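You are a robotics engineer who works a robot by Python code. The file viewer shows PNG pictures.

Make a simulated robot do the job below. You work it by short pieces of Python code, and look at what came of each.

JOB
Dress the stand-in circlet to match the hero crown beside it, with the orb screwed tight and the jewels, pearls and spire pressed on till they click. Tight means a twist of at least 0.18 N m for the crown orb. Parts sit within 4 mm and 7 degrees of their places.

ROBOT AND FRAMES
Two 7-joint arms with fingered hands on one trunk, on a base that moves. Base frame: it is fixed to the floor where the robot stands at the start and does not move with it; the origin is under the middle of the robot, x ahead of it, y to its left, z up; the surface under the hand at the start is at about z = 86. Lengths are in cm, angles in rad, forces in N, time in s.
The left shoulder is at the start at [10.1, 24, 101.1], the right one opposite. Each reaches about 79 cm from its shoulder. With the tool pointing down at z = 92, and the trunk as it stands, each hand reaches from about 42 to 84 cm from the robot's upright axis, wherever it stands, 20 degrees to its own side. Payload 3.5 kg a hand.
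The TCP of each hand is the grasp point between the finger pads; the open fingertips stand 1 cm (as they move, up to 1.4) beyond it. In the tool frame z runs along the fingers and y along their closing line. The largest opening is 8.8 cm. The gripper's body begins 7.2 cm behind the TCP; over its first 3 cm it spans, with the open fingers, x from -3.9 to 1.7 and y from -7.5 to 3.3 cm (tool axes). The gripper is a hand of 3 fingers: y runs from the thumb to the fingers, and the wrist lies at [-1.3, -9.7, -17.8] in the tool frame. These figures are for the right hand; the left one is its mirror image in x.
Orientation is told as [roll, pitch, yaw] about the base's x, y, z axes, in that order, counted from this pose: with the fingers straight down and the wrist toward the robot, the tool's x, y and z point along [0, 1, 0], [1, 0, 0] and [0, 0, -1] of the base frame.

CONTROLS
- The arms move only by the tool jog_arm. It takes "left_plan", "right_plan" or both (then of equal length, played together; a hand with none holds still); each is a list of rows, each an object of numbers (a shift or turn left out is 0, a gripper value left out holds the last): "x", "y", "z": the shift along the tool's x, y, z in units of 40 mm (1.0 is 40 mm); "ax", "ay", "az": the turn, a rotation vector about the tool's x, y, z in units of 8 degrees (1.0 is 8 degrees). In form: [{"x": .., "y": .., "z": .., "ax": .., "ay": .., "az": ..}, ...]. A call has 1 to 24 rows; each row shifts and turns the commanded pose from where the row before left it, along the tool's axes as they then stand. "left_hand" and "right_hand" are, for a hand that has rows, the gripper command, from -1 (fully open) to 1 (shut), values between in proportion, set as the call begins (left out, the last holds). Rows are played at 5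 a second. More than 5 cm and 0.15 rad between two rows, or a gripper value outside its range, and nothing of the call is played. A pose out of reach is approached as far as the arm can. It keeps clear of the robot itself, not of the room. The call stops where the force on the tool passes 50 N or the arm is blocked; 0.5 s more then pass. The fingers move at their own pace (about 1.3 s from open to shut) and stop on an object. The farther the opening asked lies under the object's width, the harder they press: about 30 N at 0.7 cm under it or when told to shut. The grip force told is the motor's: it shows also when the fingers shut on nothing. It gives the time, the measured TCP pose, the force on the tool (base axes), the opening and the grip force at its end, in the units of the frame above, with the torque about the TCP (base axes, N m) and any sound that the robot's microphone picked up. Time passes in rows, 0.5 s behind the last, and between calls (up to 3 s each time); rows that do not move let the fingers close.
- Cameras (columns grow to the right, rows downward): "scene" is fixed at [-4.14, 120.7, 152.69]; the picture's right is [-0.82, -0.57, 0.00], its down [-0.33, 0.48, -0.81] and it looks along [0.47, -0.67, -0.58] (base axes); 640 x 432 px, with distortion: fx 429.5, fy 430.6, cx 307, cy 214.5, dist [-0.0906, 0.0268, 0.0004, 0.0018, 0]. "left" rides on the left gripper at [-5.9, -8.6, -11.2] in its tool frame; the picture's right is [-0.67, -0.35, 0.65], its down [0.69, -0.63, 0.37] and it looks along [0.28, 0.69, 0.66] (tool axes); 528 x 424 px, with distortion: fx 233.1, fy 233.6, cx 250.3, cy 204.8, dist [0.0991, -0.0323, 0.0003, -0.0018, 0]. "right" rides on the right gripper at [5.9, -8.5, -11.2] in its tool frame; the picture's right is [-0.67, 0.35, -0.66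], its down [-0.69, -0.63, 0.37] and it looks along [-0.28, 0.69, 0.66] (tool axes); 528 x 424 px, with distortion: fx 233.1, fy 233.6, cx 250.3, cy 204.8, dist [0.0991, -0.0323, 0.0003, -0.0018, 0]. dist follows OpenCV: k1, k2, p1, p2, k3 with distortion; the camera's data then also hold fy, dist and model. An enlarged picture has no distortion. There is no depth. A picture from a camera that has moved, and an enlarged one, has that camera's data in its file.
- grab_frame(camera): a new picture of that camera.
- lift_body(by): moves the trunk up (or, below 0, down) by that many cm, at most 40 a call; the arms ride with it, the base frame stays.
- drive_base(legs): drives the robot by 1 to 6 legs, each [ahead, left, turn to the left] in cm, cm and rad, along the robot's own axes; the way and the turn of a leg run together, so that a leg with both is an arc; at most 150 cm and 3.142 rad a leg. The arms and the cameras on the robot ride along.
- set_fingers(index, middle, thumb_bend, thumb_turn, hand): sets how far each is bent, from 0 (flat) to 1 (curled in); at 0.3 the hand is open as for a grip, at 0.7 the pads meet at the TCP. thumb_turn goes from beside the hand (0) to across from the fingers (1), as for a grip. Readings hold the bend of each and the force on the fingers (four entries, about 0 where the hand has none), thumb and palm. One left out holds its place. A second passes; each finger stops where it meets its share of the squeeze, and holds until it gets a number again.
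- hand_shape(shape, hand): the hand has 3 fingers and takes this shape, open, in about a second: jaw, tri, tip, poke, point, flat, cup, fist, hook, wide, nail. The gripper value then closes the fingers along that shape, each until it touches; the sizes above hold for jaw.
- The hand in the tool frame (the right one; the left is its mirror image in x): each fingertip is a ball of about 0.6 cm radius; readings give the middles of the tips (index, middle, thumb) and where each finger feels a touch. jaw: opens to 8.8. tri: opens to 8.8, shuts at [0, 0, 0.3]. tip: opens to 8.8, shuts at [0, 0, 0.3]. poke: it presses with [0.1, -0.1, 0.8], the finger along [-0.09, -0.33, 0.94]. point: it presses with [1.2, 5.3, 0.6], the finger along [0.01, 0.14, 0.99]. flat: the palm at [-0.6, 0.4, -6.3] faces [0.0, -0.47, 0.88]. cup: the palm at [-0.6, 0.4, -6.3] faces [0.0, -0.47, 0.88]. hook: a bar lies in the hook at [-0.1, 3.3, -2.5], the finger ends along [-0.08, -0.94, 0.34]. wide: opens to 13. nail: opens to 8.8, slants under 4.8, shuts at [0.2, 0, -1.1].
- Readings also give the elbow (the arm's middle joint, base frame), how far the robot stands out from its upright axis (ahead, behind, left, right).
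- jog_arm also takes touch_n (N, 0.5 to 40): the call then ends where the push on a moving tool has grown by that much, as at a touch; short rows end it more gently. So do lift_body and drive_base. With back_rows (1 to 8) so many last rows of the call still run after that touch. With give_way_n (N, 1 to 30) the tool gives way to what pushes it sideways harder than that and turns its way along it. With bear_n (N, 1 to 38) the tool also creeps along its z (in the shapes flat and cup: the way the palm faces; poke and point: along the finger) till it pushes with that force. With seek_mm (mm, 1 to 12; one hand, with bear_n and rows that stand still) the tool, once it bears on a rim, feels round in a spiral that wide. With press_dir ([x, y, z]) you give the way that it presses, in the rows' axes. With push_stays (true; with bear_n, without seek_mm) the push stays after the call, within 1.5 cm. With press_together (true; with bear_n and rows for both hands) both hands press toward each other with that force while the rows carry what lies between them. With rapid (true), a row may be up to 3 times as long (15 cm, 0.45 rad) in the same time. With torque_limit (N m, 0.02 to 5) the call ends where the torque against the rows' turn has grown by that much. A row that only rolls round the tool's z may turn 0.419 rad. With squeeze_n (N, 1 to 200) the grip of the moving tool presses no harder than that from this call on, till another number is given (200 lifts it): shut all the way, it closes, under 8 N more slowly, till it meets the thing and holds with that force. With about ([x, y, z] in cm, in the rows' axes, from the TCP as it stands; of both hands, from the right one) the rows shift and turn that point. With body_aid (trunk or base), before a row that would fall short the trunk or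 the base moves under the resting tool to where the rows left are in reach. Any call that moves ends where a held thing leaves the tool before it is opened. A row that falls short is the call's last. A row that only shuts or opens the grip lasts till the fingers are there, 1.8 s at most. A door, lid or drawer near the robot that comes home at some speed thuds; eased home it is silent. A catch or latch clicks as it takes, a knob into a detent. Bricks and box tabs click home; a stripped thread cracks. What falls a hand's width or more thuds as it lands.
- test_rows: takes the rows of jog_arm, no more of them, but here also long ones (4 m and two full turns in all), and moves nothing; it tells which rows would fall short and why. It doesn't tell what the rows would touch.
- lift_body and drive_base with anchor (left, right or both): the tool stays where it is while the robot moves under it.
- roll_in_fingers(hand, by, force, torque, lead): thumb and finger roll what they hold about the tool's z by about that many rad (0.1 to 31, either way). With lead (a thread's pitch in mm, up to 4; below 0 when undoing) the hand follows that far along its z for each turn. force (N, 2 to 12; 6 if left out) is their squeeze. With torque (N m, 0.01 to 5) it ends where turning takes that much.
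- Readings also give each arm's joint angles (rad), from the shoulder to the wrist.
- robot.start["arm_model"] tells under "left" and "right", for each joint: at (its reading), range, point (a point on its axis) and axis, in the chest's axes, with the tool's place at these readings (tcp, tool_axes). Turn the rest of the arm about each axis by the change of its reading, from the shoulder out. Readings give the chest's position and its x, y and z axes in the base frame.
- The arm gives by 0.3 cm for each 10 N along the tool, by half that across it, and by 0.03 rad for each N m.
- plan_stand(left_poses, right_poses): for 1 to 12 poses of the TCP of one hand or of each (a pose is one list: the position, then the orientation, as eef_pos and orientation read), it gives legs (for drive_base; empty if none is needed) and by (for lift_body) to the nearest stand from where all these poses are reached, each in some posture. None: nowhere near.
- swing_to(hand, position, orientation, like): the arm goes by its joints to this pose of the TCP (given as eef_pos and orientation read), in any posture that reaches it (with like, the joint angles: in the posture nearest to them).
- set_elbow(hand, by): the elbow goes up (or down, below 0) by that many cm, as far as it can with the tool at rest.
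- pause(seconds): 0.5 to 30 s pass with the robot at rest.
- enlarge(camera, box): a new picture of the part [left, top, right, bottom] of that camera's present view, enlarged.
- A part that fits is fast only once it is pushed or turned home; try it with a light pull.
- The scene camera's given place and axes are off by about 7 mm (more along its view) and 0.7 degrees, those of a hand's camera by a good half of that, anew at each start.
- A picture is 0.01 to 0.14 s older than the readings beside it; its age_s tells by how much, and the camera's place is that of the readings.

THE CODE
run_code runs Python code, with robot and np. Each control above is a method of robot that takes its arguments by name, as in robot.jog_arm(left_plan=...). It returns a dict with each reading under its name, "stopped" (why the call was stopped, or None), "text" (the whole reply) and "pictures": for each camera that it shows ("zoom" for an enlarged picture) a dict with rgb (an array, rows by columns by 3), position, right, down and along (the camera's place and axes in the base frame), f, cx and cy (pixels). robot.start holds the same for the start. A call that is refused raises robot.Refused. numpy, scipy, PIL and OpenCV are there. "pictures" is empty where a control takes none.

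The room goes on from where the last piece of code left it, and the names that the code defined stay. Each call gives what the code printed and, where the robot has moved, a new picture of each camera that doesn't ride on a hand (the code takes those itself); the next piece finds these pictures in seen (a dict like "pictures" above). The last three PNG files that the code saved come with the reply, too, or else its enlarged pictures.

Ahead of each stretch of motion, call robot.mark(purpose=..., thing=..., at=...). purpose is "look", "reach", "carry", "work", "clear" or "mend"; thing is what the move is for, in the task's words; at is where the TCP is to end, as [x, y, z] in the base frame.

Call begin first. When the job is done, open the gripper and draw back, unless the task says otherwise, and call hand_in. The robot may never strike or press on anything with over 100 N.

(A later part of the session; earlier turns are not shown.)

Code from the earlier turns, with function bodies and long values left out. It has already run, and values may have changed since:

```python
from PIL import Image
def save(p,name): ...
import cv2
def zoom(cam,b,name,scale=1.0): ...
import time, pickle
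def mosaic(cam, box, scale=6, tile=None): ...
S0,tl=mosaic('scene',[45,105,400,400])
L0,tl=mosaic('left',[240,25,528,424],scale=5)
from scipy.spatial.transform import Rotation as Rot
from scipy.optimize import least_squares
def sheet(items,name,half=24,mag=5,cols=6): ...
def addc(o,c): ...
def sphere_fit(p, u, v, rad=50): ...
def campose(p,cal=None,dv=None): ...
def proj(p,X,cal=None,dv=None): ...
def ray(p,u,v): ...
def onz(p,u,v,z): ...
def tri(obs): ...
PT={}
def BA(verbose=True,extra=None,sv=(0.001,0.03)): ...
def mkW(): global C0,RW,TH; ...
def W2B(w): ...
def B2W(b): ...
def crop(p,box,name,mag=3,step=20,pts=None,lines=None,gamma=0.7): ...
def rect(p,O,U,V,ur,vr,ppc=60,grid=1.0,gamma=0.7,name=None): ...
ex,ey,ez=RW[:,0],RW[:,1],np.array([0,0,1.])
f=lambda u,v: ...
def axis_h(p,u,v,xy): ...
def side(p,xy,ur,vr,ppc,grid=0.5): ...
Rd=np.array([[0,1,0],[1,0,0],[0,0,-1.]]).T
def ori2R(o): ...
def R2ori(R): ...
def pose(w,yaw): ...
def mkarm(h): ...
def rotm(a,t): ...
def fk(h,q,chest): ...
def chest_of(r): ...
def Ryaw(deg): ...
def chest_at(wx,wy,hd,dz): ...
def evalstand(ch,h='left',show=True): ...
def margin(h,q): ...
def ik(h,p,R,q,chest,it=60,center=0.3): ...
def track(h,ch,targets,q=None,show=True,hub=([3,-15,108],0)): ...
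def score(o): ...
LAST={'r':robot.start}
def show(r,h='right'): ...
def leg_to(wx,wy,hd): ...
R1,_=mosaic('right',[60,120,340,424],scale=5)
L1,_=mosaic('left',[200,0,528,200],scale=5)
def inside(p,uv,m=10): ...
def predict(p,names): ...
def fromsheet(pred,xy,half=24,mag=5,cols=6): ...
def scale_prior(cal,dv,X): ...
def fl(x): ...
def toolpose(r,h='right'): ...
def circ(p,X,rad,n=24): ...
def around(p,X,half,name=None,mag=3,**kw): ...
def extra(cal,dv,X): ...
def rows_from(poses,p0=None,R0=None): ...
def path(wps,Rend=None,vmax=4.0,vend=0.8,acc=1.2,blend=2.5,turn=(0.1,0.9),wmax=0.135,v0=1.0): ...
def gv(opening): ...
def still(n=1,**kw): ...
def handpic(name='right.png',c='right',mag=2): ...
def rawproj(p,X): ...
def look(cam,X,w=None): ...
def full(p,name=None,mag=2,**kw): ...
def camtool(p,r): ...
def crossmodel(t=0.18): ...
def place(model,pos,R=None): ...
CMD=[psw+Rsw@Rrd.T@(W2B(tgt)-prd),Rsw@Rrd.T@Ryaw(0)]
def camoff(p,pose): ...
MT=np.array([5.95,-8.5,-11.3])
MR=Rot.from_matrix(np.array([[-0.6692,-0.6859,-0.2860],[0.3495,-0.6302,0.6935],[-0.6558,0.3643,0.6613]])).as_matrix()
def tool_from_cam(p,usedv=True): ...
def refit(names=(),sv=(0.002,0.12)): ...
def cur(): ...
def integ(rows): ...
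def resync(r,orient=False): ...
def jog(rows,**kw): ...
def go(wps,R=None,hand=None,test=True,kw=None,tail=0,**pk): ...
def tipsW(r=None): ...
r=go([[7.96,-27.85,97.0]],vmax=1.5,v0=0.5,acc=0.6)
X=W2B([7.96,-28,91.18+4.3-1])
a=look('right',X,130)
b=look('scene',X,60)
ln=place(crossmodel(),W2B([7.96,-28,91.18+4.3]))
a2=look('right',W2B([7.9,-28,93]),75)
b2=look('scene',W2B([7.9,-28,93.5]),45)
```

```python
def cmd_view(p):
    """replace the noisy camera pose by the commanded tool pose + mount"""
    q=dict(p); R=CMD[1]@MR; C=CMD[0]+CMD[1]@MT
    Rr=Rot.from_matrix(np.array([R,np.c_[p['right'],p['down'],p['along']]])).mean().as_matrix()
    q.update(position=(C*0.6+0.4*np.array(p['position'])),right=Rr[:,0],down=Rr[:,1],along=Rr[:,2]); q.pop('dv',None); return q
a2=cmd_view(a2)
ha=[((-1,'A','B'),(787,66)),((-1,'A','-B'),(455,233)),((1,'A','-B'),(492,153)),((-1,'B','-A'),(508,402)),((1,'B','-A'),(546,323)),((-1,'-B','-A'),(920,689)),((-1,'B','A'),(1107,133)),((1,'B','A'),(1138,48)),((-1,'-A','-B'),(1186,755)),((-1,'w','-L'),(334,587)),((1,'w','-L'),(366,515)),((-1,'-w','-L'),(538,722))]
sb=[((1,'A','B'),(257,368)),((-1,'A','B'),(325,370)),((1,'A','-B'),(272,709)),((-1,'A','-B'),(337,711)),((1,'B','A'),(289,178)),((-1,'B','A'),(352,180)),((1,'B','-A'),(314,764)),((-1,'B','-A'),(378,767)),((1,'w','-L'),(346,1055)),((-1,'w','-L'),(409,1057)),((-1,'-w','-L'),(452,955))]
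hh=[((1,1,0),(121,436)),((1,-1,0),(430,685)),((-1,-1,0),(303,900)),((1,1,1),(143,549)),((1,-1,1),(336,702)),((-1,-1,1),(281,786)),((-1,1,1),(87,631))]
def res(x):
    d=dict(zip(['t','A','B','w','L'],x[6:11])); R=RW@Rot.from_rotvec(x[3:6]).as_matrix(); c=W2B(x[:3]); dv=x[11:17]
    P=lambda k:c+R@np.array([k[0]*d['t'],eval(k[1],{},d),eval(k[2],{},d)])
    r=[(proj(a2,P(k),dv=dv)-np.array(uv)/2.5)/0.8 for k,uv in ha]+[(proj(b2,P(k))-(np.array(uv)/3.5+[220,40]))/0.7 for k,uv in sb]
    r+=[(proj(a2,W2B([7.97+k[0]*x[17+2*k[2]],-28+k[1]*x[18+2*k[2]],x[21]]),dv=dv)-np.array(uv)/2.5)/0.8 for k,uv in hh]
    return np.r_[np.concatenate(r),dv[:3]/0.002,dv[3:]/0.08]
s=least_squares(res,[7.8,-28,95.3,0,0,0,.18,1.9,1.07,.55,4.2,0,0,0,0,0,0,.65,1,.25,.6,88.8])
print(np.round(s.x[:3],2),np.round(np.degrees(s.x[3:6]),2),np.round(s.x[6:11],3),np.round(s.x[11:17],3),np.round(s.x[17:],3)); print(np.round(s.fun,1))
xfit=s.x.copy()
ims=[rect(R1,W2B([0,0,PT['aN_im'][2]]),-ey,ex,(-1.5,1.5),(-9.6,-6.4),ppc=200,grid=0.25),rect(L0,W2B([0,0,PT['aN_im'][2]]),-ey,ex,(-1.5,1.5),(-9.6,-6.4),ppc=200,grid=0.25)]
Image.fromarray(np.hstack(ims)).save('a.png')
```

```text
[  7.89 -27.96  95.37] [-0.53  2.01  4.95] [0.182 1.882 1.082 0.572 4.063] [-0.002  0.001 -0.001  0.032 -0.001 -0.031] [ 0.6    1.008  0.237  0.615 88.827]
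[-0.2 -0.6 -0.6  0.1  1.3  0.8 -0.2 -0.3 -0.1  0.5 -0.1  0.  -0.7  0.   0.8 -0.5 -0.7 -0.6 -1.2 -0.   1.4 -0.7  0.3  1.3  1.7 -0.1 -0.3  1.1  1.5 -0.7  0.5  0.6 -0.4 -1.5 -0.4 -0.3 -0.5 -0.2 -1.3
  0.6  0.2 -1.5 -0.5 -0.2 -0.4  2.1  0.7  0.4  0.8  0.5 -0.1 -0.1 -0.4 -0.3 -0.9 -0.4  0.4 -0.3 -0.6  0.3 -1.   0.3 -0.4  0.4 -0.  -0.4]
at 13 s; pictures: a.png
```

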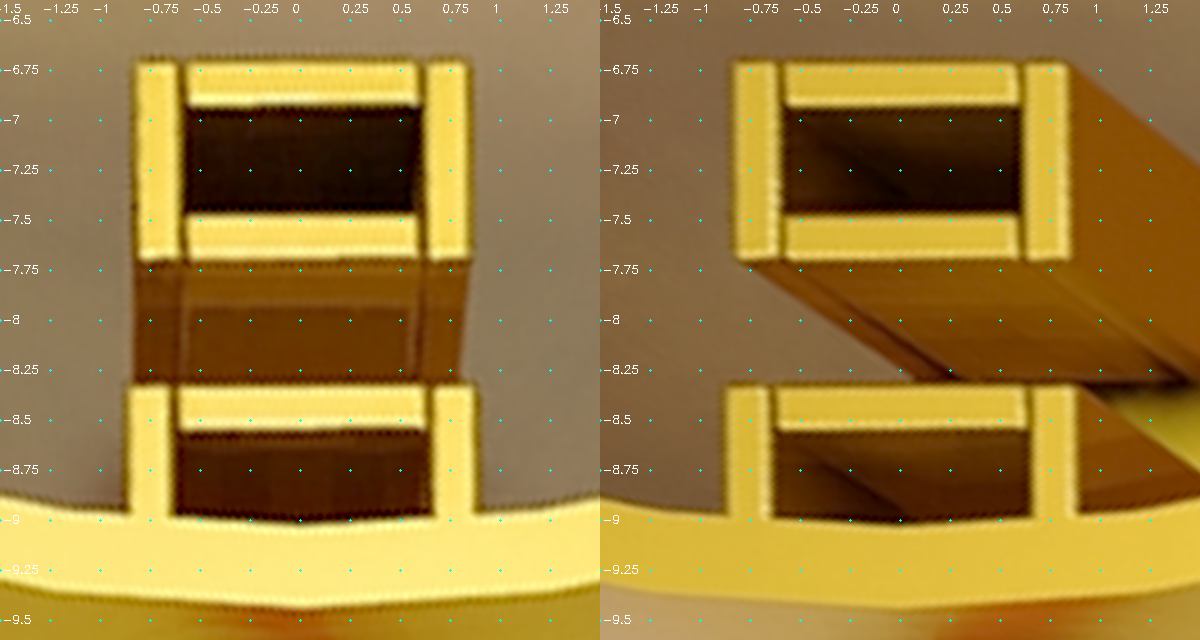

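```python
from scipy.spatial import ConvexHull
def prism(poly,t,axis=0):
    # poly in (y,z), extruded along x by +-t (or t=(x0,x1))
    x0,x1=(-t,t) if np.isscalar(t) else t
    return np.array([[x,u,z] for x in (x0,x1) for u,z in poly],float)
def box(x0,x1,y0,y1,z0,z1): return prism([(y0,z0),(y1,z0),(y1,z1),(y0,z1)],(x0,x1))
class Model:
    def __init__(s,solids,ds=0.12,occl=(),only_top=False,minlen=0.0):
        s.eq=[];P=[];T=[];N1=[];N2=[];ID=[]
        for i,V in enumerate(list(solids)+list(occl)):
            h=ConvexHull(V); s.eq.append(np.unique(np.round(h.equations,5),axis=0))
            if i>=len(solids): continue
            for f,(sim,nb) in enumerate(zip(h.simplices,h.neighbors)):
                for k in range(3):
                    g=nb[k]
                    if g<f or h.equations[f,:3]@h.equations[g,:3]>0.9995: continue
                    a,b=V[np.delete(sim,k)]; L=np.linalg.norm(b-a)
                    if L<minlen: continue
                    n=max(1,int(round(L/ds)))
                    for t in (np.arange(n)+.5)/n: P.append(a+(b-a)*t);T.append((b-a)/L);N1.append(h.equations[f,:3]);N2.append(h.equations[g,:3]);ID.append(i)
        s.P,s.T,s.N1,s.N2,s.ID=map(np.array,(P,T,N1,N2,ID))
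        # drop samples that lie in or on another solid
        keep=np.ones(len(s.P),bool)
        for j,E in enumerate(s.eq): keep&=~(((s.P@E[:,:3].T+E[:,3]).max(1)<0.004)&(s.ID!=j))
        if only_top: keep&=s.P[:,2]>s.P[:,2].max()-0.01
        for k in ['P','T','N1','N2','ID']: setattr(s,k,getattr(s,k)[keep])
    def blocked(s,P,C,ID=None):
        d=C-P; out=np.zeros(len(P),bool)
        for j,E in enumerate(s.eq):
            a=P@E[:,:3].T+E[:,3]+0.003; b=d@E[:,:3].T
            with np.errstate(divide='ignore',invalid='ignore'): t=-a/b
            t0=np.where(b<0,t,-np.inf).max(1); t1=np.where(b>0,t,np.inf).min(1)
            hit=(np.maximum(t0,0)<np.minimum(t1,1))&~((b==0)&(a>0)).any(1)
            out|=hit if ID is None else hit&(ID!=j)
        return out
    def visible(s,C):
        d=C-s.P; f1=(d*s.N1).sum(1)>0; f2=(d*s.N2).sum(1)>0
        sharp=(s.N1*s.N2).sum(1)<0.8
        return ((f1^f2)|(f1&f2&sharp))&~s.blocked(s.P,C,s.ID)
def rot2(poly,k):
    c,s=np.cos(k*np.pi/2),np.sin(k*np.pi/2); return [(c*u-s*z,s*u+c*z) for u,z in poly]
TT=0.182; TL=4.06
tab=box(-TT,TT,-.572,.572,-TL,-1.5)
octo=lambda r,n=8:[(r*np.cos(a),r*np.sin(a)) for a in (np.arange(n)+.5)*2*np.pi/n]
gem=np.vstack([prism(octo(0.9),0.2),prism(octo(0.45),0.55)])
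CROSS=Model([prism(rot2([(-0.22,0.0),(-1.082,1.882),(1.082,1.882),(0.22,0.0)],k),TT) for k in range(4)]+[tab],occl=[gem])
def rz(V,deg): return V@Rot.from_euler('z',deg,degrees=True).as_matrix().T
def sock(r0,r1,w,z,outer=True,wall=0.225,depth=2.0):
    o=[box(r0-wall,r0,-w,w,z-depth,z),box(r0-wall,r1+wall*outer,w,w+wall,z-depth,z),box(r0-wall,r1+wall*outer,-w-wall,-w,z-depth,z)]
    if outer: o.append(box(r1,r1+wall,-w,w,z-depth,z))
    return o
def mkring():
    zs=PT['aN_im'][2]; so=[]
    for k in range(8): so+=[rz(V,45*k) for V in sock(8.545,9.0,0.645,zs,False)]
    for k in range(4): so+=[rz(V,90*k) for V in sock(6.93,7.47,0.615 if k%2==0 else 0.84,zs)]
    n=48
    for k in range(n):
        a,b=2*np.pi*k/n,2*np.pi*(k+1)/n
        so.append(np.array([[r*np.cos(t),r*np.sin(t),z] for r in (9.02,9.41) for t in (a,b) for z in (zs-3,zs)]))
    return Model(so,ds=0.15,only_top=True)
RING=mkring(); ZS=PT['aN_im'][2]
hs=[]
for x in (0.48,7.97):
    for y in (-28,-36,-44,-52): hs+=[V+[x,y,0] for V in sock(-0.237,0.237,0.615,88.83,wall=0.38,depth=1.8)]
TRAY=Model(hs,ds=0.15,only_top=True)
def prep(p):
    if 'lab' in p: return
    im=p['rgb']; g=(255*(im/255.)**0.6).astype(np.float32)
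    p['lab']=cv2.GaussianBlur(g,(0,0),0.8)
    f=cv2.GaussianBlur(im.astype(np.float32),(0,0),1.2); mx=f.max(2); mn=f.min(2); sat=(mx-mn)/np.maximum(mx,1)
    dark=((sat<0.42)&(mx<75)&(f[...,1]<f[...,0]*1.15+2)); teal=(sat<0.22)&(f[...,1]>f[...,0]*1.03)&(mx>95)
    m=cv2.morphologyEx((dark|teal).astype(np.uint8),cv2.MORPH_OPEN,np.ones((7,7),np.uint8))
    m=cv2.morphologyEx(m,cv2.MORPH_CLOSE,np.ones((13,13),np.uint8))
    p['fmask']=cv2.dilate(m,np.ones((5,5),np.uint8))>0
def profile(p,uv,nrm,rng_):
    ks=np.arange(-rng_-1,rng_+2,1.0); q=(uv[:,None,:]+ks[None,:,None]*nrm[:,None,:]).astype(np.float32)
    v=cv2.remap(p['lab'],q[...,0],q[...,1],cv2.INTER_LINEAR,borderMode=cv2.BORDER_REPLICATE)
    return np.linalg.norm(v[:,2:]-v[:,:-2],axis=2),ks[1:-1]
def fit(pics,model=None,pose=None,static=None,dv0=None,starts=1,sig=(0.1,2.5),prior=(0.3,6),fixdv=False,ranges=(0.14,0.09,0.05,0.035,0.025),seed=0,free=(1,1,1,1,1,1),dvs=(0.002,0.1),extra=None):
    """pose=(posW,RW-frame rotation). Returns pose, dv, score"""
    for p in pics: prep(p)
    rg=np.random.default_rng(seed); dv0=np.zeros(6) if dv0 is None else dv0
    if pose is None: pose=(np.zeros(3),np.eye(3))
    def po(x): return pose[0]+x[:3],Rot.from_rotvec(x[3:6]).as_matrix()@pose[1]
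    def pj(x,p,mov,P):
        if mov: c,R=po(x); P=P@R.T+c
        return proj(p,W2B(P),dv=None if p['cam']=='scene' else (x[6:] if p['cam']=='right' else p.get('dv')))
    def sets(x):
        S=[]; c,R=po(x)
        for p in pics:
            C=B2W(campose(p,dv=x[6:] if p['cam']=='right' else None)[0]); H_,W_=p['rgb'].shape[:2]
            for m,mov in ((model,True),(static,False)):
                if m is None or (not mov and (p['cam']!='right' or fixdv)): continue
                if mov:
                    v=m.visible(R.T@(C-c))
                    if static is not None: v[v]&=~static.blocked(m.P[v]@R.T+c,C)
                else:
                    v=p.setdefault('vis%d'%id(m),None)
                    if v is None: v=p['vis%d'%id(m)]=m.visible(C)
                    v=v.copy()
                    if model is not None: v&=~model.blocked((m.P-c)@R,R.T@(C-c))
                uv=pj(x,p,mov,m.P); v&=(uv[:,0]>6)&(uv[:,0]<W_-6)&(uv[:,1]>6)&(uv[:,1]<H_-6)
                v[v]&=~p['fmask'][uv[v,1].astype(int),uv[v,0].astype(int)]
                if v.sum(): S.append((p,mov,m.P[v],m.T[v],p['f']/np.linalg.norm((m.P[v]@R.T+c if mov else m.P[v]).mean(0)-C)))
        return S
    def nrm(x,p,mov,P,T_):
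        uv=pj(x,p,mov,P); t=pj(x,p,mov,P+0.05*T_)-uv; t/=np.linalg.norm(t,axis=1)[:,None]+1e-9; return uv,np.c_[-t[:,1],t[:,0]]
    x0=np.r_[np.zeros(6),dv0]; S=sets(x0)
    w0=np.r_[[1/prior[0]]*3,[1/np.radians(prior[1])]*3,[1/dvs[0]]*3,[1/dvs[1]]*3]
    w0[:6][~np.array(free,bool)]=1e5
    if model is None: w0[:6]=1e5
    if fixdv: w0[6:]=1e6
    xp=np.r_[np.zeros(6),dv0 if fixdv else np.zeros(6)]
    def run(x,S,rs):
        for rr in rs:
            Js=[];es=[];ws=[];sc=[]
            for p,mov,P,T_,ppc in S:
                uv,n=nrm(x,p,mov,P,T_); R_=max(2,int(round(rr*ppc))); g,ks=profile(p,uv,n,R_)
                gw=g/(g+25)*np.exp(-0.5*(ks/R_)**2); i=gw.argmax(1); ar=np.arange(len(i)); ic=np.clip(i,1,len(ks)-2)
                a,b,c=g[ar,ic-1],g[ar,ic],g[ar,ic+1]; off=ks[ic]+np.clip(0.5*(a-c)/np.minimum(a-2*b+c,-1e-6),-1,1)
                J=np.zeros((len(P),12))
                for k in range(12):
                    if w0[k]>=1e5 or (k<6 and not mov) or (k>=6 and p['cam']!='right'): continue
                    d=np.zeros(12);d[k]=1e-4; J[:,k]=((pj(x+d,p,mov,P)-uv)*n).sum(1)/1e-4
                s_=max(0.8,0.02*ppc); Js.append(J/s_);es.append(off/s_);ws.append((b/(b+25))**2*0.2); sc.append(np.full(len(P),max(1.0,R_/s_/2.5)))
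            J=np.vstack(Js);e=np.concatenate(es);w=np.concatenate(ws);sc=np.concatenate(sc);dx=np.zeros(12)
            for _ in range(4):
                ww=w/(1+((e-J@dx)/sc)**2); Hh=J.T@(J*ww[:,None])+np.diag(w0**2); dx=np.linalg.solve(Hh,J.T@(ww*e)-w0**2*(x-xp))
            x=x+dx
        return x,Hh
    def score(x,S):
        o=[]
        for p,mov,P,T_,ppc in S:
            uv,n=nrm(x,p,mov,P,T_); g,_=profile(p,uv,n,1); g=g.max(1); o.append((g/(g+25)).mean())
        return np.array(o)
    best=[]
    for k in range(starts):
        x=x0.copy()
        if k:
            if model is not None: x[:6]=rg.normal(size=6)*np.r_[[sig[0]]*3,[np.radians(sig[1])]*3]*np.array(free)
            else: x[9:]+=rg.normal(size=3)*sig[0]
        x,_=run(x,S,ranges); best.append((np.average(score(x,S),weights=[np.sqrt(len(s[2])) for s in S]),x))
    best.sort(key=lambda b:-b[0]); x=best[0][1]
    S=sets(x); x,Hh=run(x,S,(0.04,0.03,0.025,0.025)); sd=np.sqrt(np.diag(np.linalg.inv(Hh)))
    for p in pics:
        if p['cam']=='right': p['dv']=x[6:].copy()
        p['ov']=[(pj(x,p,mov,P),mov) for q,mov,P,_,_ in S if q is p]
    c,R=po(x)
    print('score',np.round(score(x,S),2),'n',[len(s[2]) for s in S],'top',np.round([b[0] for b in best[:5]],3),'dv',np.round(x[6:9],4),np.round(RW.T@x[9:],2))
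    if model is not None: print('  pose',np.round(c,3),'rot',np.round(Rot.from_matrix(R).as_euler('xyz',degrees=True),2),'sd',np.round(sd[:3],3),np.round(np.degrees(sd[3:6]),2))
    return (c,R),x[6:]
def ov(p,mag=2,box=None,gamma=0.65,**kw):
    H_,W_=p['rgb'].shape[:2]; box=[int(v) for v in (box or [0,0,W_,H_])]
    im=crop(p,box,None,mag=mag,gamma=gamma,**{'step':0,**kw})
    for uv,mov in p.get('ov',[]):
        for q in (uv-box[:2])*mag: cv2.circle(im,(int(q[0]*16),int(q[1]*16)),14,(255,0,255) if mov else (0,128,255),-1,cv2.LINE_AA,4)
    return im
def hcat(ims,name):
    h=max(i.shape[0] for i in ims); Image.fromarray(np.hstack([np.pad(i,((0,h-i.shape[0]),(0,0),(0,0))) for i in ims])).save(name)
a=cmd_view(a); t0=time.time()
_,dv=fit([a],static=TRAY,starts=8)
ps,dv=fit([a,b],CROSS,(np.array([7.9,-28,95.45]),np.eye(3)),static=TRAY,dv0=dv,fixdv=True,starts=25)
print(time.time()-t0)
hcat([ov(a,1.7),ov(b,2,[220,0,450,400])],'a.png')
```

```text
score [0.72] n [68] top [0.724 0.724 0.724 0.724 0.724] dv [-0.0004 -0.0001 -0.0002] [-0.01 -0.05  0.02]
score [0.56 0.61] n [251, 256] top [0.586 0.585 0.585 0.585 0.585] dv [-0.0004 -0.0001 -0.0002] [-0.01 -0.05  0.02]
  pose [  7.908 -28.012  95.351] rot [-0.5   1.92  4.64] sd [0.01  0.012 0.017] [0.25 0.18 0.32]
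0.3698606491088867
at 13 s; pictures: a.png
```

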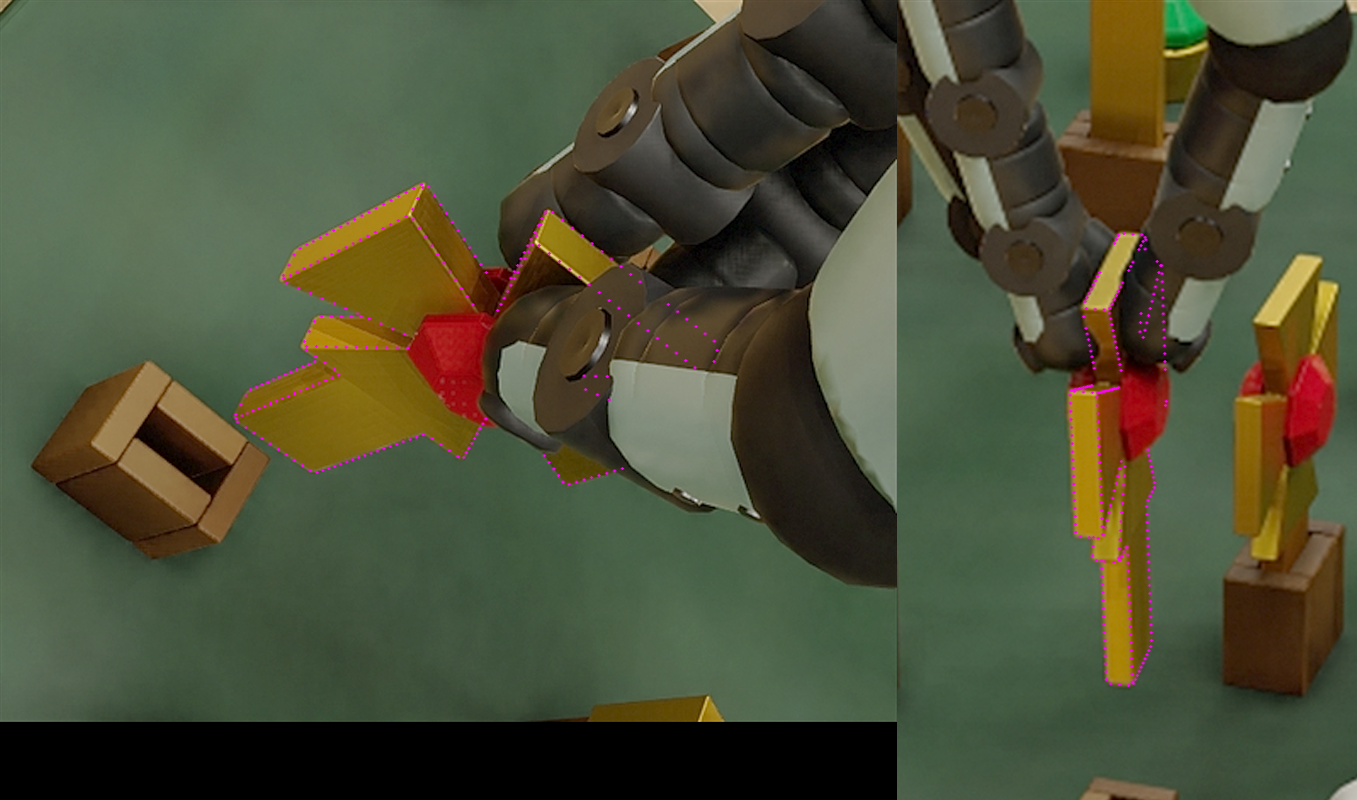

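```python
GR={}
def setgrip(ps):
    c,R=ps; GR['p']=CMD[1].T@(W2B(c)-CMD[0]); GR['R']=CMD[1].T@RW@R
def partpose(): return B2W(CMD[0]+CMD[1]@GR['p']),RW.T@CMD[1]@GR['R']
def tcp_for(c,R):
    Rt=RW@R@GR['R'].T; return B2W(W2B(c)-Rt@GR['p']),Rt
def Rz(d): return Rot.from_euler('z',d,degrees=True).as_matrix()
RS=8.775
def sockc(ang,h): return np.array([RS*np.cos(np.radians(ang)),RS*np.sin(np.radians(ang)),ZS+TL+h])
def measure(model,starts=20,static=None,wide=True,X=None,w=110,ws=60,**kw):
    static=static or RING; ps=partpose(); X=W2B(ps[0]+[0,0,-1.8]) if X is None else X
    a=cmd_view(look('right',X,w)); b=look('scene',X,ws); pics=[a]
    if wide: pics.append(cmd_view(look('right',X,300)))
    _,dv=fit(pics,static=static,starts=8,model=None)
    _,dv=fit(pics,model,ps,static=static,dv0=dv,starts=1,free=(0,0,0,0,0,0),ranges=(0.05,0.03)) if False else (None,dv)
    ps,dv=fit([a,b],model,ps,static=static,dv0=dv,fixdv=True,starts=starts,**kw)
    ps,dv=fit(pics+[b],model,ps,static=static,dv0=dv,starts=1,ranges=(0.04,0.03),**kw)
    return ps,a,b,pics[-1]
setgrip(ps)
tp,tR=tcp_for(sockc(0,0.4),Rz(0)); print(tp)
r=go([[7.96,-27.5,101.8],[tp[0],tp[1],102.3],tp],tR,blend=[4,3],vend=0.5,tail=1)
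ps,a,b,aw=measure(CROSS)
print('tip',np.round(ps[0]+ps[1]@[0,0,-TL],3))
hcat([ov(a,1.7),ov(b,2,[170,0,490,400])],'a.png'); hcat([ov(aw,2)],'b.png')
```

```text
[ 8.78492217  0.14241994 99.72078159]
13 rows t 16.0 stop None W [ 8.63  0.22 99.63] yaw -4.74 tilt [1.99 0.47] F(W) [-0.   0.6 -1.4] T [-0.01, -0.04, 0.03] open 0.0 grip 12.3
   q [2.098, 0.44, -1.178, 1.007, 1.66, -1.862, 1.761] elbowW [-16. -25. 110.] tips [[0.29, 0.34, 0.39], [-0.83, 0.37, 0.31], [0.02, -0.71, 0.36]] ff [7.8, 3.8, 0.0, 0.1, 11.6, 0.1]
   extra {'right_touch': [[0.29, 0.07, 0.32], [-0.88, 0.09, 0.3], [-0.18, -0.31, 0.26]], "right joints allow a turn about the tool's z of": [0.524, -1.396]}
   cmd [ 8.78  0.14 99.72]
score [0.65 0.75] n [200, 406] top [0.708 0.708 0.708 0.417 0.416] dv [-0.0009  0.0018 -0.0001] [-0.13 -0.   -0.11]
score [0.6  0.59] n [266, 285] top [0.596 0.595 0.595 0.452 0.41 ] dv [-0.0009  0.0018 -0.0001] [-0.13 -0.   -0.11]
  pose [ 8.482  0.058 98.076] rot [ 0.09  0.86 -6.11] sd [0.01  0.012 0.017] [0.19 0.2  0.25]
score [0.6  0.76 0.65 0.79 0.59] n [265, 168, 267, 375, 284] top [0.68] dv [-0.0004  0.0028 -0.0001] [-0.12 -0.01 -0.06]
  pose [ 8.484  0.056 98.08 ] rot [ 0.16  0.9  -6.13] sd [0.012 0.02  0.02 ] [0.18 0.18 0.23]
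tip [ 8.422  0.074 94.021]
at 16 s; pictures: scene, a.png, b.png
```

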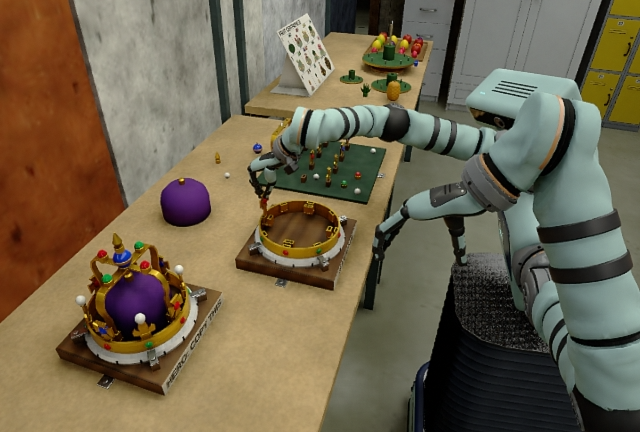

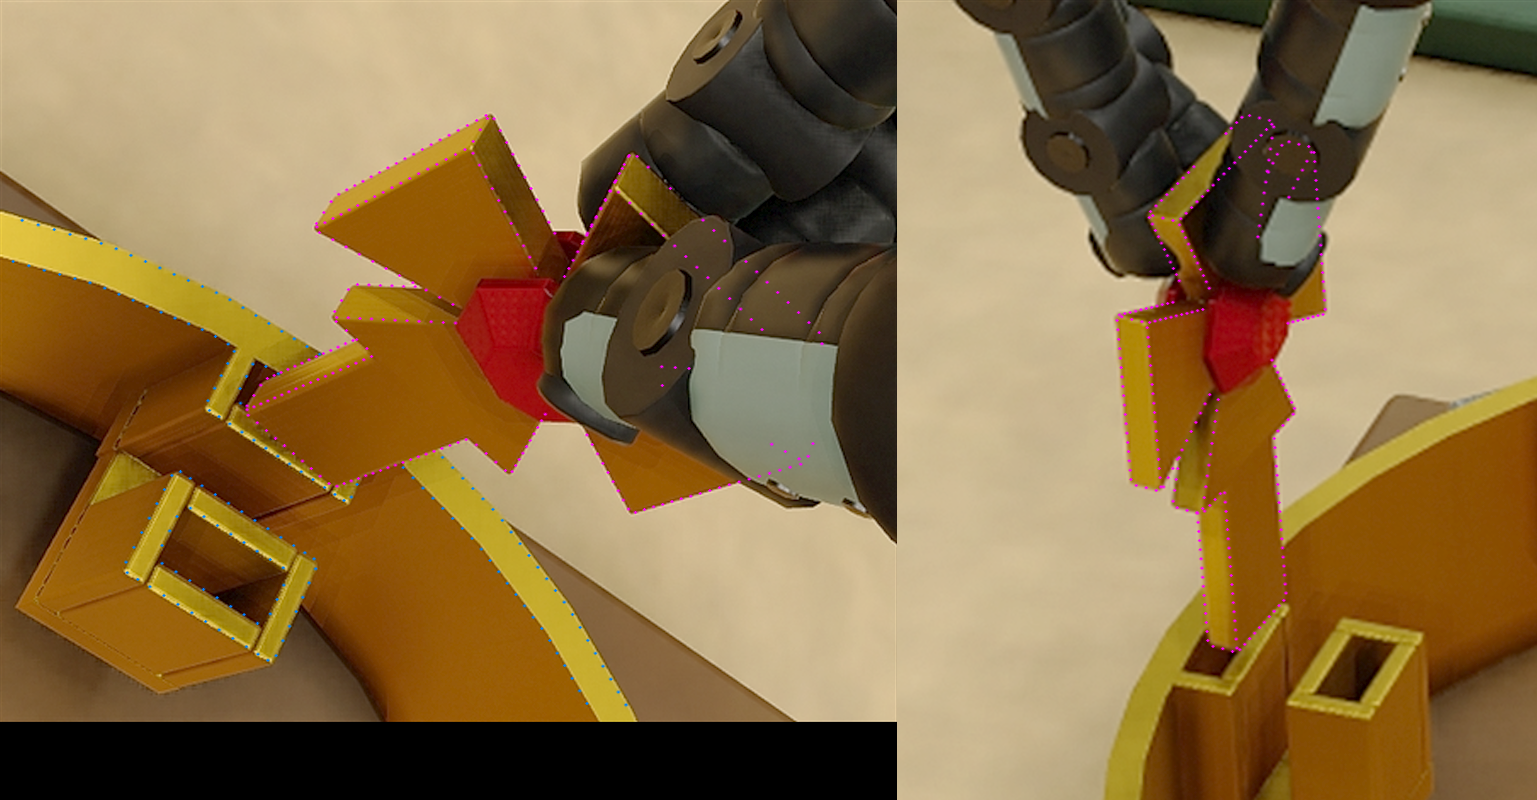

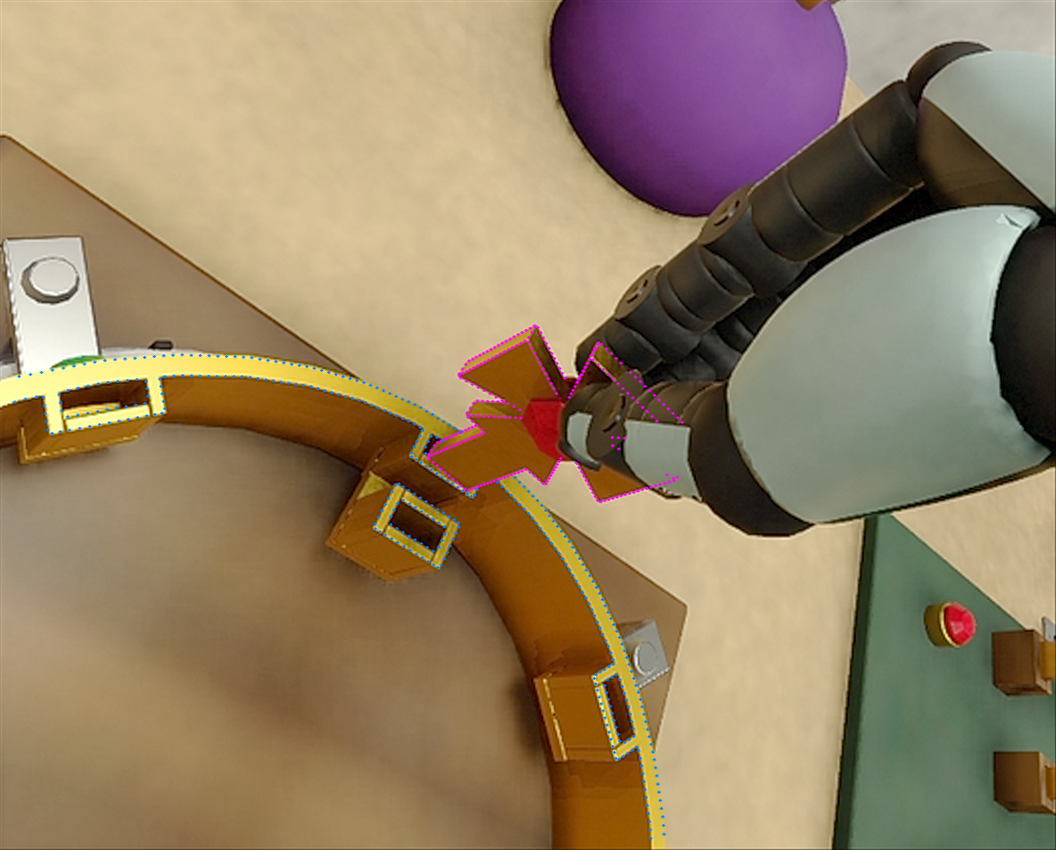

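```python
def align(c,R,tail=1,**kw):
    tp,tR=tcp_for(c,R); return go([tp],tR,v0=0.3,vend=0.3,acc=0.5,tail=tail,turn=(0,1),wmax=0.06,**kw)
def tiperr(ps,ang):
    t=Rz(-ang)@(ps[0]+ps[1]@[0,0,-TL]); e=Rot.from_matrix(Rz(-ang)@ps[1]).as_euler('xyz',degrees=True); e[2]=(e[2]+90)%180-90
    print('tip radial %.3f lateral %.3f above %.3f rot'%(t[0]-RS,t[1],t[2]-ZS),np.round(e,1)); return np.array([t[0]-RS,t[1],t[2]-ZS]),e
setgrip(ps)
r=align(sockc(0,0.2),Rz(0))
ps,a,b,aw=measure(CROSS,starts=6); tiperr(ps,0)
hcat([ov(a,1.7),ov(b,2,[170,0,490,400])],'a.png')
```

```text
3 rows t 16.7 stop None W [ 9.04  0.2  99.42] yaw 1.62 tilt [2.57 0.47] F(W) [-0.4 -0.4 -0.3] T [-0.02, -0.03, 0.01] open 0.0 grip 11.9
   q [2.068, 0.471, -1.152, 1.056, 1.62, -1.791, 1.639] elbowW [-16. -26. 110.] tips [[0.29, 0.34, 0.39], [-0.83, 0.37, 0.31], [0.02, -0.71, 0.36]] ff [7.7, 3.8, 0.0, 0.1, 11.6, 0.0]
   extra {'right_touch': [[0.37, 0.17, 0.27], [-0.82, 0.05, 0.31], [-0.06, -0.31, 0.28]], "right joints allow a turn about the tool's z of": [0.524, -1.396]}
   cmd [ 9.04  0.12 99.51]
score [0.67 0.77] n [194, 395] top [0.728 0.728 0.728 0.728 0.421] dv [-0.0016  0.0013  0.0008] [-0.06 -0.08 -0.15]
score [0.58 0.56] n [281, 279] top [0.573 0.573 0.573 0.367 0.344] dv [-0.0016  0.0013  0.0008] [-0.06 -0.08 -0.15]
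  pose [ 8.797 -0.077 97.825] rot [-0.14  0.13  0.01] sd [0.01  0.01  0.016] [0.19 0.18 0.26]
score [0.58 0.73 0.64 0.79 0.56] n [283, 174, 274, 375, 276] top [0.662] dv [-0.0012  0.0019  0.0008] [-0.06 -0.09 -0.12]
  pose [ 8.796 -0.073 97.832] rot [-0.08  0.12 -0.01] sd [0.012 0.018 0.019] [0.18 0.17 0.24]
tip radial 0.012 lateral -0.079 above 0.163 rot [-0.1  0.1 -0. ]
at 17 s; pictures: scene, a.png
```

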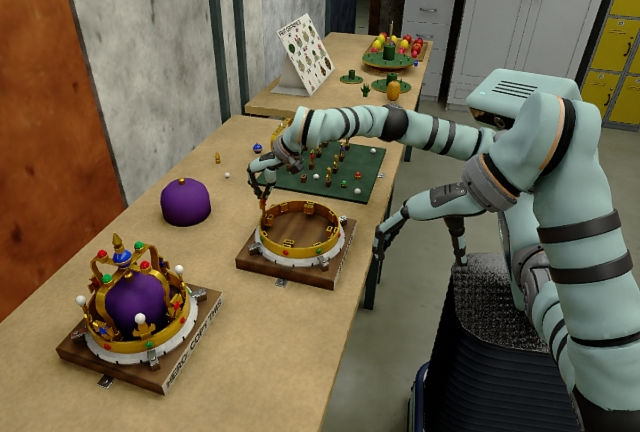

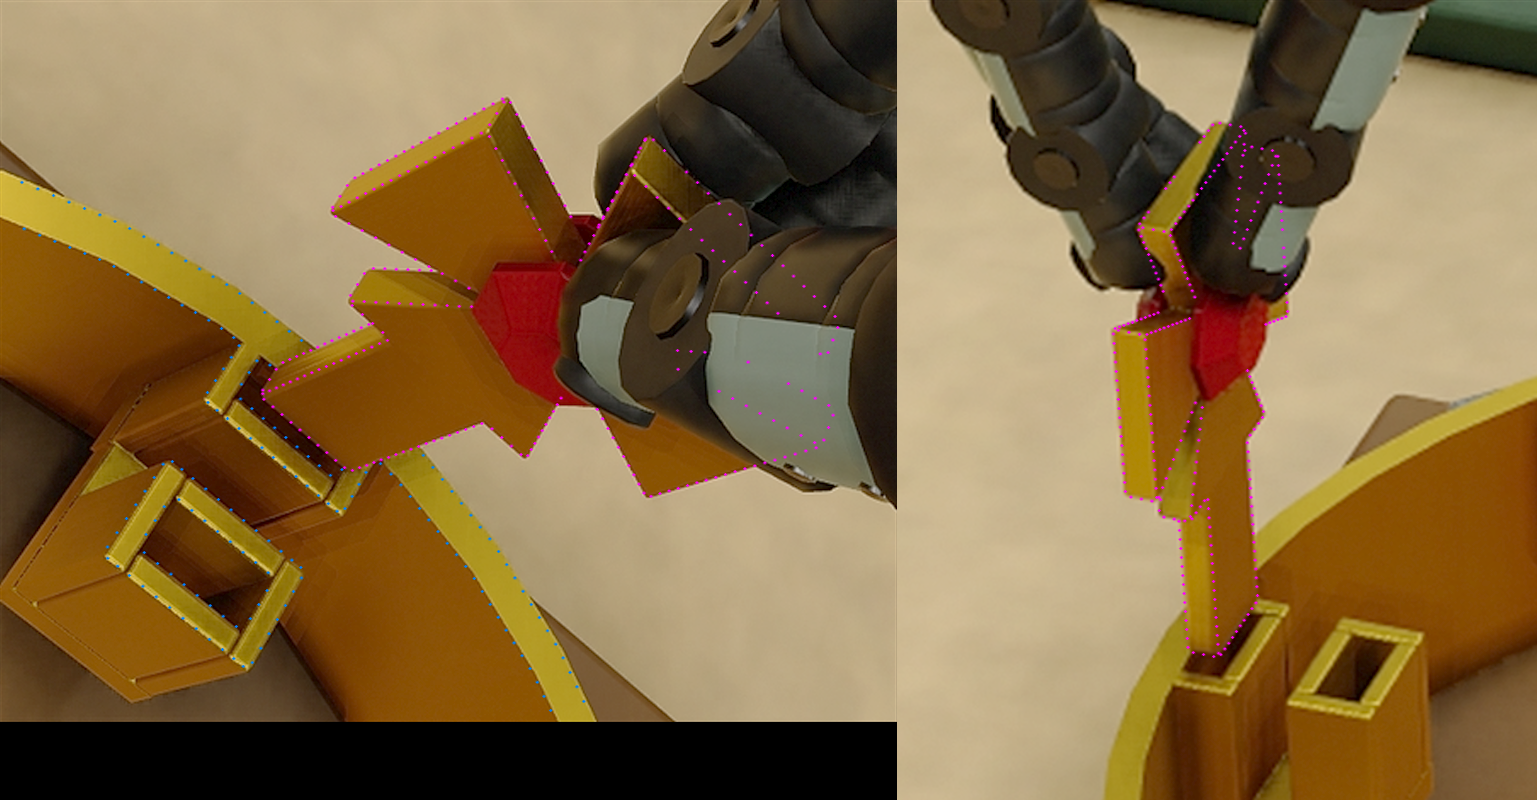

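```python
def insert(c_fn,h0,h1,R,step=0.35,touch=3,first=0.12,**kw):
    poses=[]
    hs=[h0,h0-first]+list(np.linspace(h0-first,h1,int(np.ceil((h0-first-h1)/step))+1)[1:])
    for h in hs:
        tp,tR=tcp_for(c_fn(h),R); poses.append((W2B(tp),tR))
    return jog(rows_from(poses),touch_n=touch,**kw)
setgrip(ps)
r=insert(lambda h:sockc(0,h),0.16,-1.9,Rz(0))
ps,a,b,aw=measure(CROSS,starts=25,sig=(0.25,2.5),prior=(1,6)); tiperr(ps,0)
hcat([ov(a,1.7),ov(b,2,[170,0,490,400])],'a.png')
```

```text
8 rows t 18.7 stop None W [ 8.99  0.21 97.53] yaw 1.62 tilt [2.57 0.47] F(W) [ 0.1  0.8 -0.6] T [0.0, 0.0, 0.0] open 0.0 grip 12.2
   q [2.035, 0.471, -1.164, 1.082, 1.588, -1.766, 1.655] elbowW [-15. -26. 109.] tips [[0.29, 0.34, 0.39], [-0.83, 0.37, 0.31], [-0.07, -0.66, 0.24]] ff [7.8, 4.1, 0.0, 0.0, 11.8, 0.0]
   extra {'right_touch': [[0.26, 0.14, 0.31], [-0.88, 0.1, 0.25], [-0.11, -0.27, 0.17]], "right joints allow a turn about the tool's z of": [0.698, -1.396]}
   cmd [ 9.01  0.19 97.45]
score [0.65 0.74] n [210, 398] top [0.701 0.701 0.701 0.701 0.701] dv [-0.002   0.0007  0.0011] [-0.02 -0.06 -0.04]
score [0.56 0.55] n [230, 223] top [0.554 0.554 0.366 0.36  0.358] dv [-0.002   0.0007  0.0011] [-0.02 -0.06 -0.04]
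  pose [ 8.834 -0.001 95.917] rot [-0.12  0.9   0.25] sd [0.011 0.011 0.017] [0.25 0.28 0.27]
score [0.56 0.72 0.57 0.77 0.55] n [230, 180, 248, 368, 224] top [0.639] dv [-0.0018  0.0009  0.0012] [-0.02 -0.06 -0.03]
  pose [ 8.833  0.003 95.921] rot [-0.12  0.86  0.26] sd [0.012 0.017 0.019] [0.23 0.26 0.25]
tip radial -0.003 lateral -0.006 above -1.747 rot [-0.1  0.9  0.3]
at 19 s; pictures: scene, a.png
```

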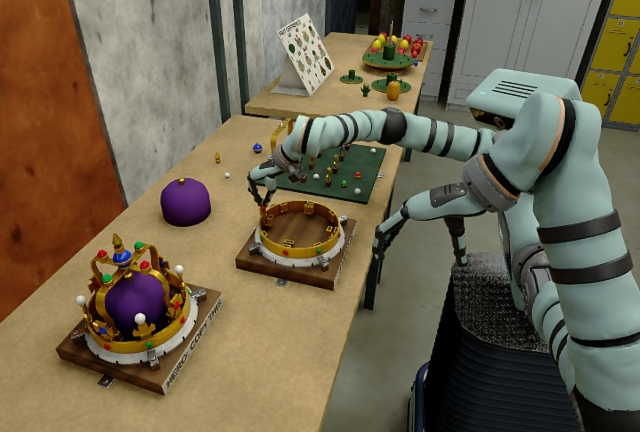

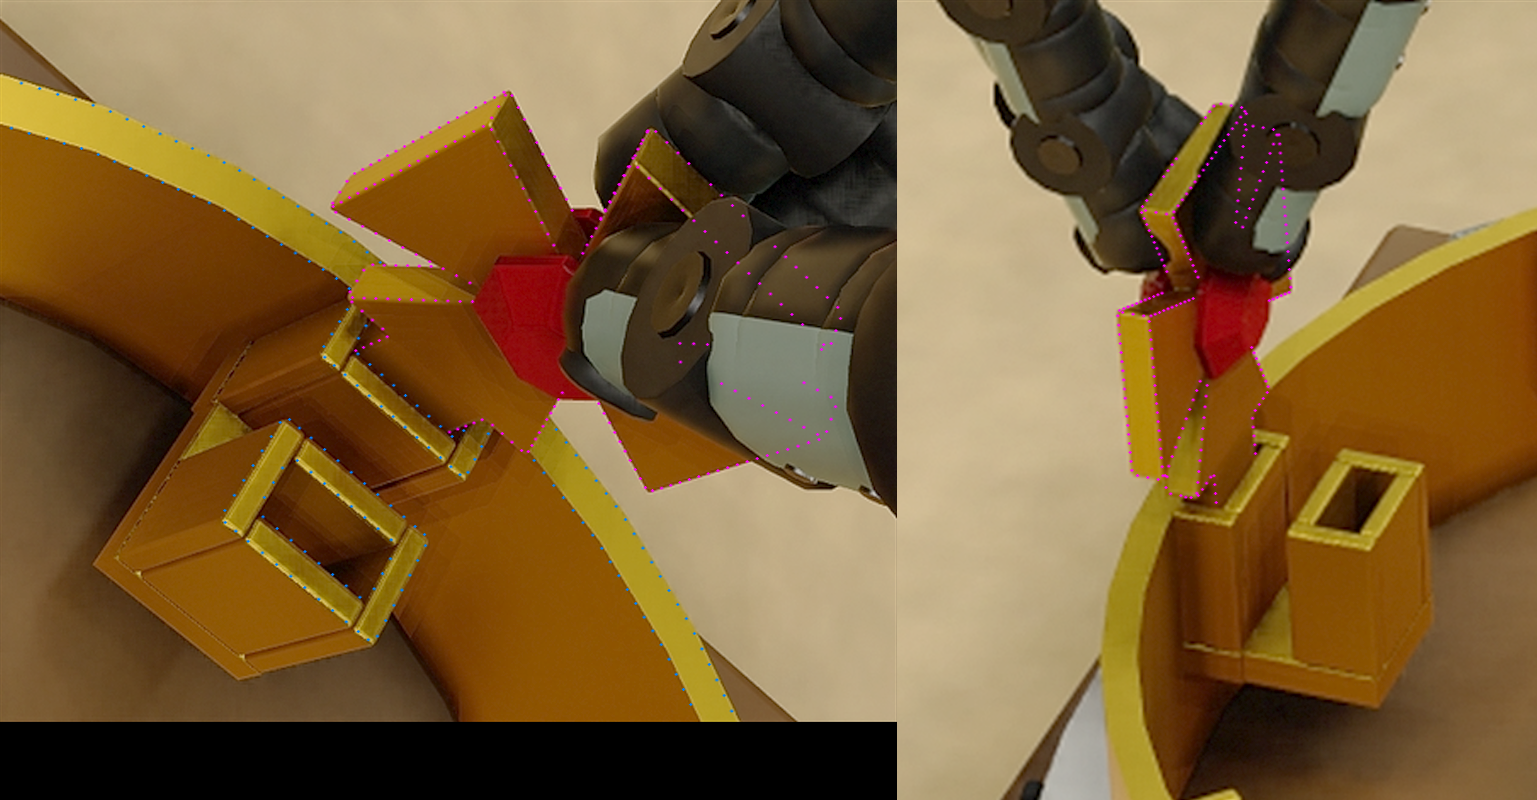

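```python
print({n:np.round(B2W(PT[n]),2) for n in ['h_spire','h_pNR','h_pNL','h_bolt','sb_nr']},ZS)
HC=B2W(PT['h_spire']); HC[2]=0
hp,_=fit([S0,L1],CROSS,(HC+[-8.78,0,95.8],np.eye(3)),starts=30,fixdv=True)
hcat([ov(S0,3,[760,1130,940,1360]),ov(L1,4,[270,570,410,710])],'a.png')
```

```text
{'h_spire': array([ 21.06,  32.95, 110.17]), 'h_pNR': array([14.82, 26.76, 98.27]), 'h_pNL': array([14.82, 39.19, 98.28]), 'h_bolt': array([12.71, 24.6 , 91.33]), 'sb_nr': array([-8.35, -8.35, 91.41])} 93.6088130459107
score [0.63 0.69] n [295, 313] top [0.662 0.661 0.661 0.661 0.661] dv [0. 0. 0.] [0. 0. 0.]
  pose [12.219 32.978 95.93 ] rot [-0.1   0.07 -0.42] sd [0.011 0.009 0.014] [0.25 0.27 0.31]
at 19 s; pictures: a.png
```

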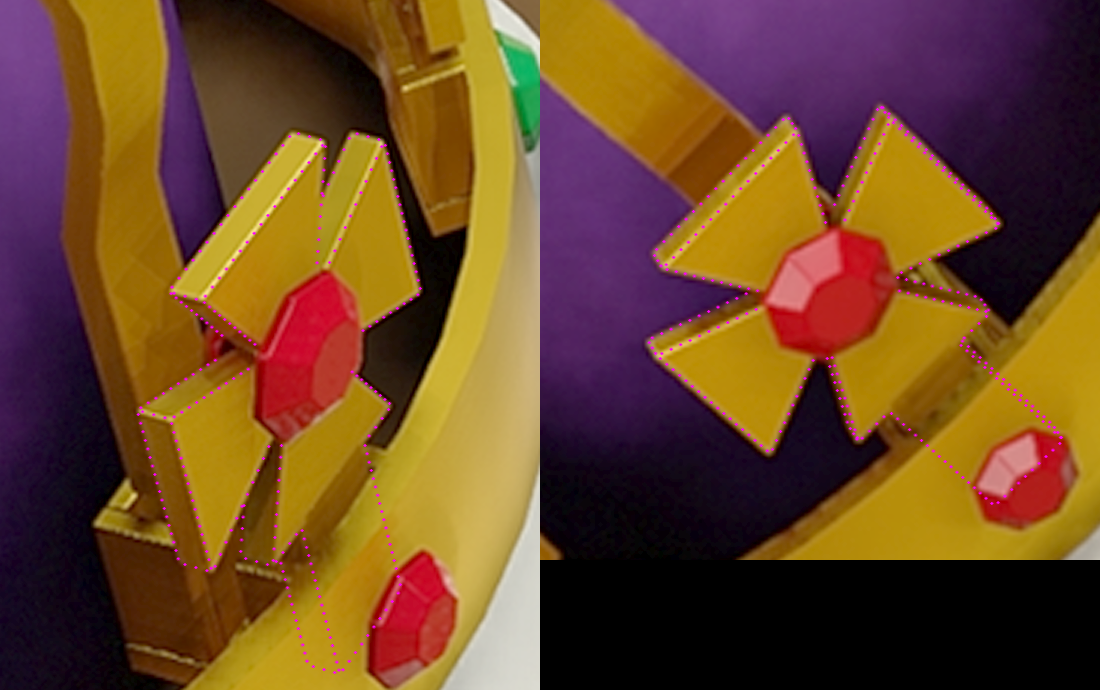

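```python
setgrip(ps); GR_CROSS=dict(GR); print(GR['p'],Rot.from_matrix(GR['R']@Rd.T).as_euler('xyz',degrees=True) )
def here(): return B2W(CMD[0])
def go(wps,R=None,hand=None,test=True,kw=None,tail=0,lead=0,**pk):
    poses=path(wps,R,**pk); rows=[{}]*lead+rows_from(poses)+[{}]*tail; kw=dict(kw or {})
    if hand is not None: kw['right_hand']=hand
    assert len(rows)<=48,len(rows)
    chunks=[rows] if len(rows)<=24 else [rows[:len(rows)//2],rows[len(rows)//2:]]
    for c in chunks:
        if test:
            t=robot.test_rows(right_plan=c)['text']
            if 'every row is in reach' not in t: print('TEST:',t); raise RuntimeError('rows fall short')
        r=jog(c,**kw)
        if r['stopped']: break
    return r
def release(thing,up=2.6,opening=2.2):
    h=here(); robot.mark(purpose='clear',thing=thing,at=fl(W2B(h+[0,0,up])))
    return go([h+[0,0,up]],hand=gv(opening),lead=2,v0=0.5,vend=2.0,acc=0.8)
def reach(thing,xy,z,yaw=0,zt=101,opening=2.2,via=(),**kw):
    h=here(); t=[xy[0],xy[1],z]; robot.mark(purpose='reach',thing=thing,at=fl(W2B(t)))
    w=([[h[0],h[1],zt]] if zt>h[2]+0.3 else [])+list(via)+[[xy[0],xy[1],max(z+5,zt-1.5)],t]
    return go(w,Ryaw(yaw),hand=gv(opening),**{'blend':3,'vend':0.6,'turn':(0.03,0.8),**kw})
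r=release('red cross')
r=reach('second red cross',(7.97+0.1,-36+0.22),92.7,via=[[8.0,-26,101]])
X=W2B([7.97,-36,91]); a=cmd_view(look('right',X,130)); b=look('scene',X,60)
_,dv=fit([a],static=TRAY,starts=8)
ps,dv=fit([a,b],CROSS,(np.array([7.97,-36,91.15]),np.eye(3)),static=TRAY,dv0=dv,starts=5)
print('tool fit',B2W(tool_from_cam(a)[0]))
c=look('scene',W2B([8.8,0,95]),50); p1,_=fit([c],CROSS,(sockc(0,-1.75),np.eye(3)),static=RING,starts=5,prior=(0.1,3))
hcat([ov(a,1.3),ov(b,1.5,[170,0,490,400]),ov(c,1.3,[170,0,490,430])],'a.png')
```

```text
[-0.20025795 -0.26311338  1.51681479] [ 3.74096122 -0.72744245  1.21047527]
4 rows t 21.1 stop None W [  9.06   0.12 100.04] yaw 1.62 tilt [2.57 0.47] F(W) [-0.3  0.7 -0.7] T [0.0, 0.03, 0.01] open 2.06 grip 0.0
   q [2.077, 0.464, -1.14, 1.031, 1.623, -1.799, 1.623] elbowW [-16. -25. 110.] tips [[0.52, 1.71, 0.42], [-0.9, 1.71, 0.29], [-0.02, -1.82, 0.31]] ff [0.0, 0.1, 0.1, 0.0, 0.0, 0.0]
   extra {"right joints allow a turn about the tool's z of": [0.524, -1.396]}
   cmd [  9.01   0.19 100.05]
14 rows t 24.4 stop None W [  7.86 -35.86  92.62] yaw -0.16 tilt [ 0.06 -0.06] F(W) [-0.2  1.  -0.5] T [0.02, 0.04, 0.01] open 2.06 grip 0.1
   q [1.531, 1.403, -0.949, 1.658, 1.672, -1.484, 1.201] elbowW [-25. -54. 106.] tips [[0.52, 1.71, 0.42], [-0.9, 1.71, 0.29], [-0.02, -1.82, 0.31]] ff [0.0, 0.1, 0.1, 0.0, 0.0, 0.0]
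   extra {"right joints allow a turn about the tool's z of": [1.92, -1.745]}
   cmd [  8.07 -35.78  92.7 ]
score [0.48] n [65] top [0.484 0.484 0.484 0.484 0.484] dv [-0.0004  0.0004 -0.0004] [-0.08 -0.05 -0.02]
score [0.57 0.63 0.66] n [219, 38, 226] top [0.617 0.617 0.617 0.574 0.411] dv [-0.0003  0.0002 -0.0004] [-0.06 -0.06 -0.06]
  pose [  7.972 -36.019  91.129] rot [-0.12 -0.06 -0.04] sd [0.013 0.033 0.025] [0.4  0.29 0.3 ]
tool fit [  7.95322793 -35.79949927  92.55530417]
score [0.65] n [227] top [0.646 0.646 0.646 0.418 0.364] dv [0. 0. 0.] [0. 0. 0.]
  pose [ 8.772  0.004 95.916] rot [-0.08 -0.08  1.78] sd [0.034 0.075 0.057] [0.45 0.32 0.25]
at 24 s; pictures: scene, a.png
```

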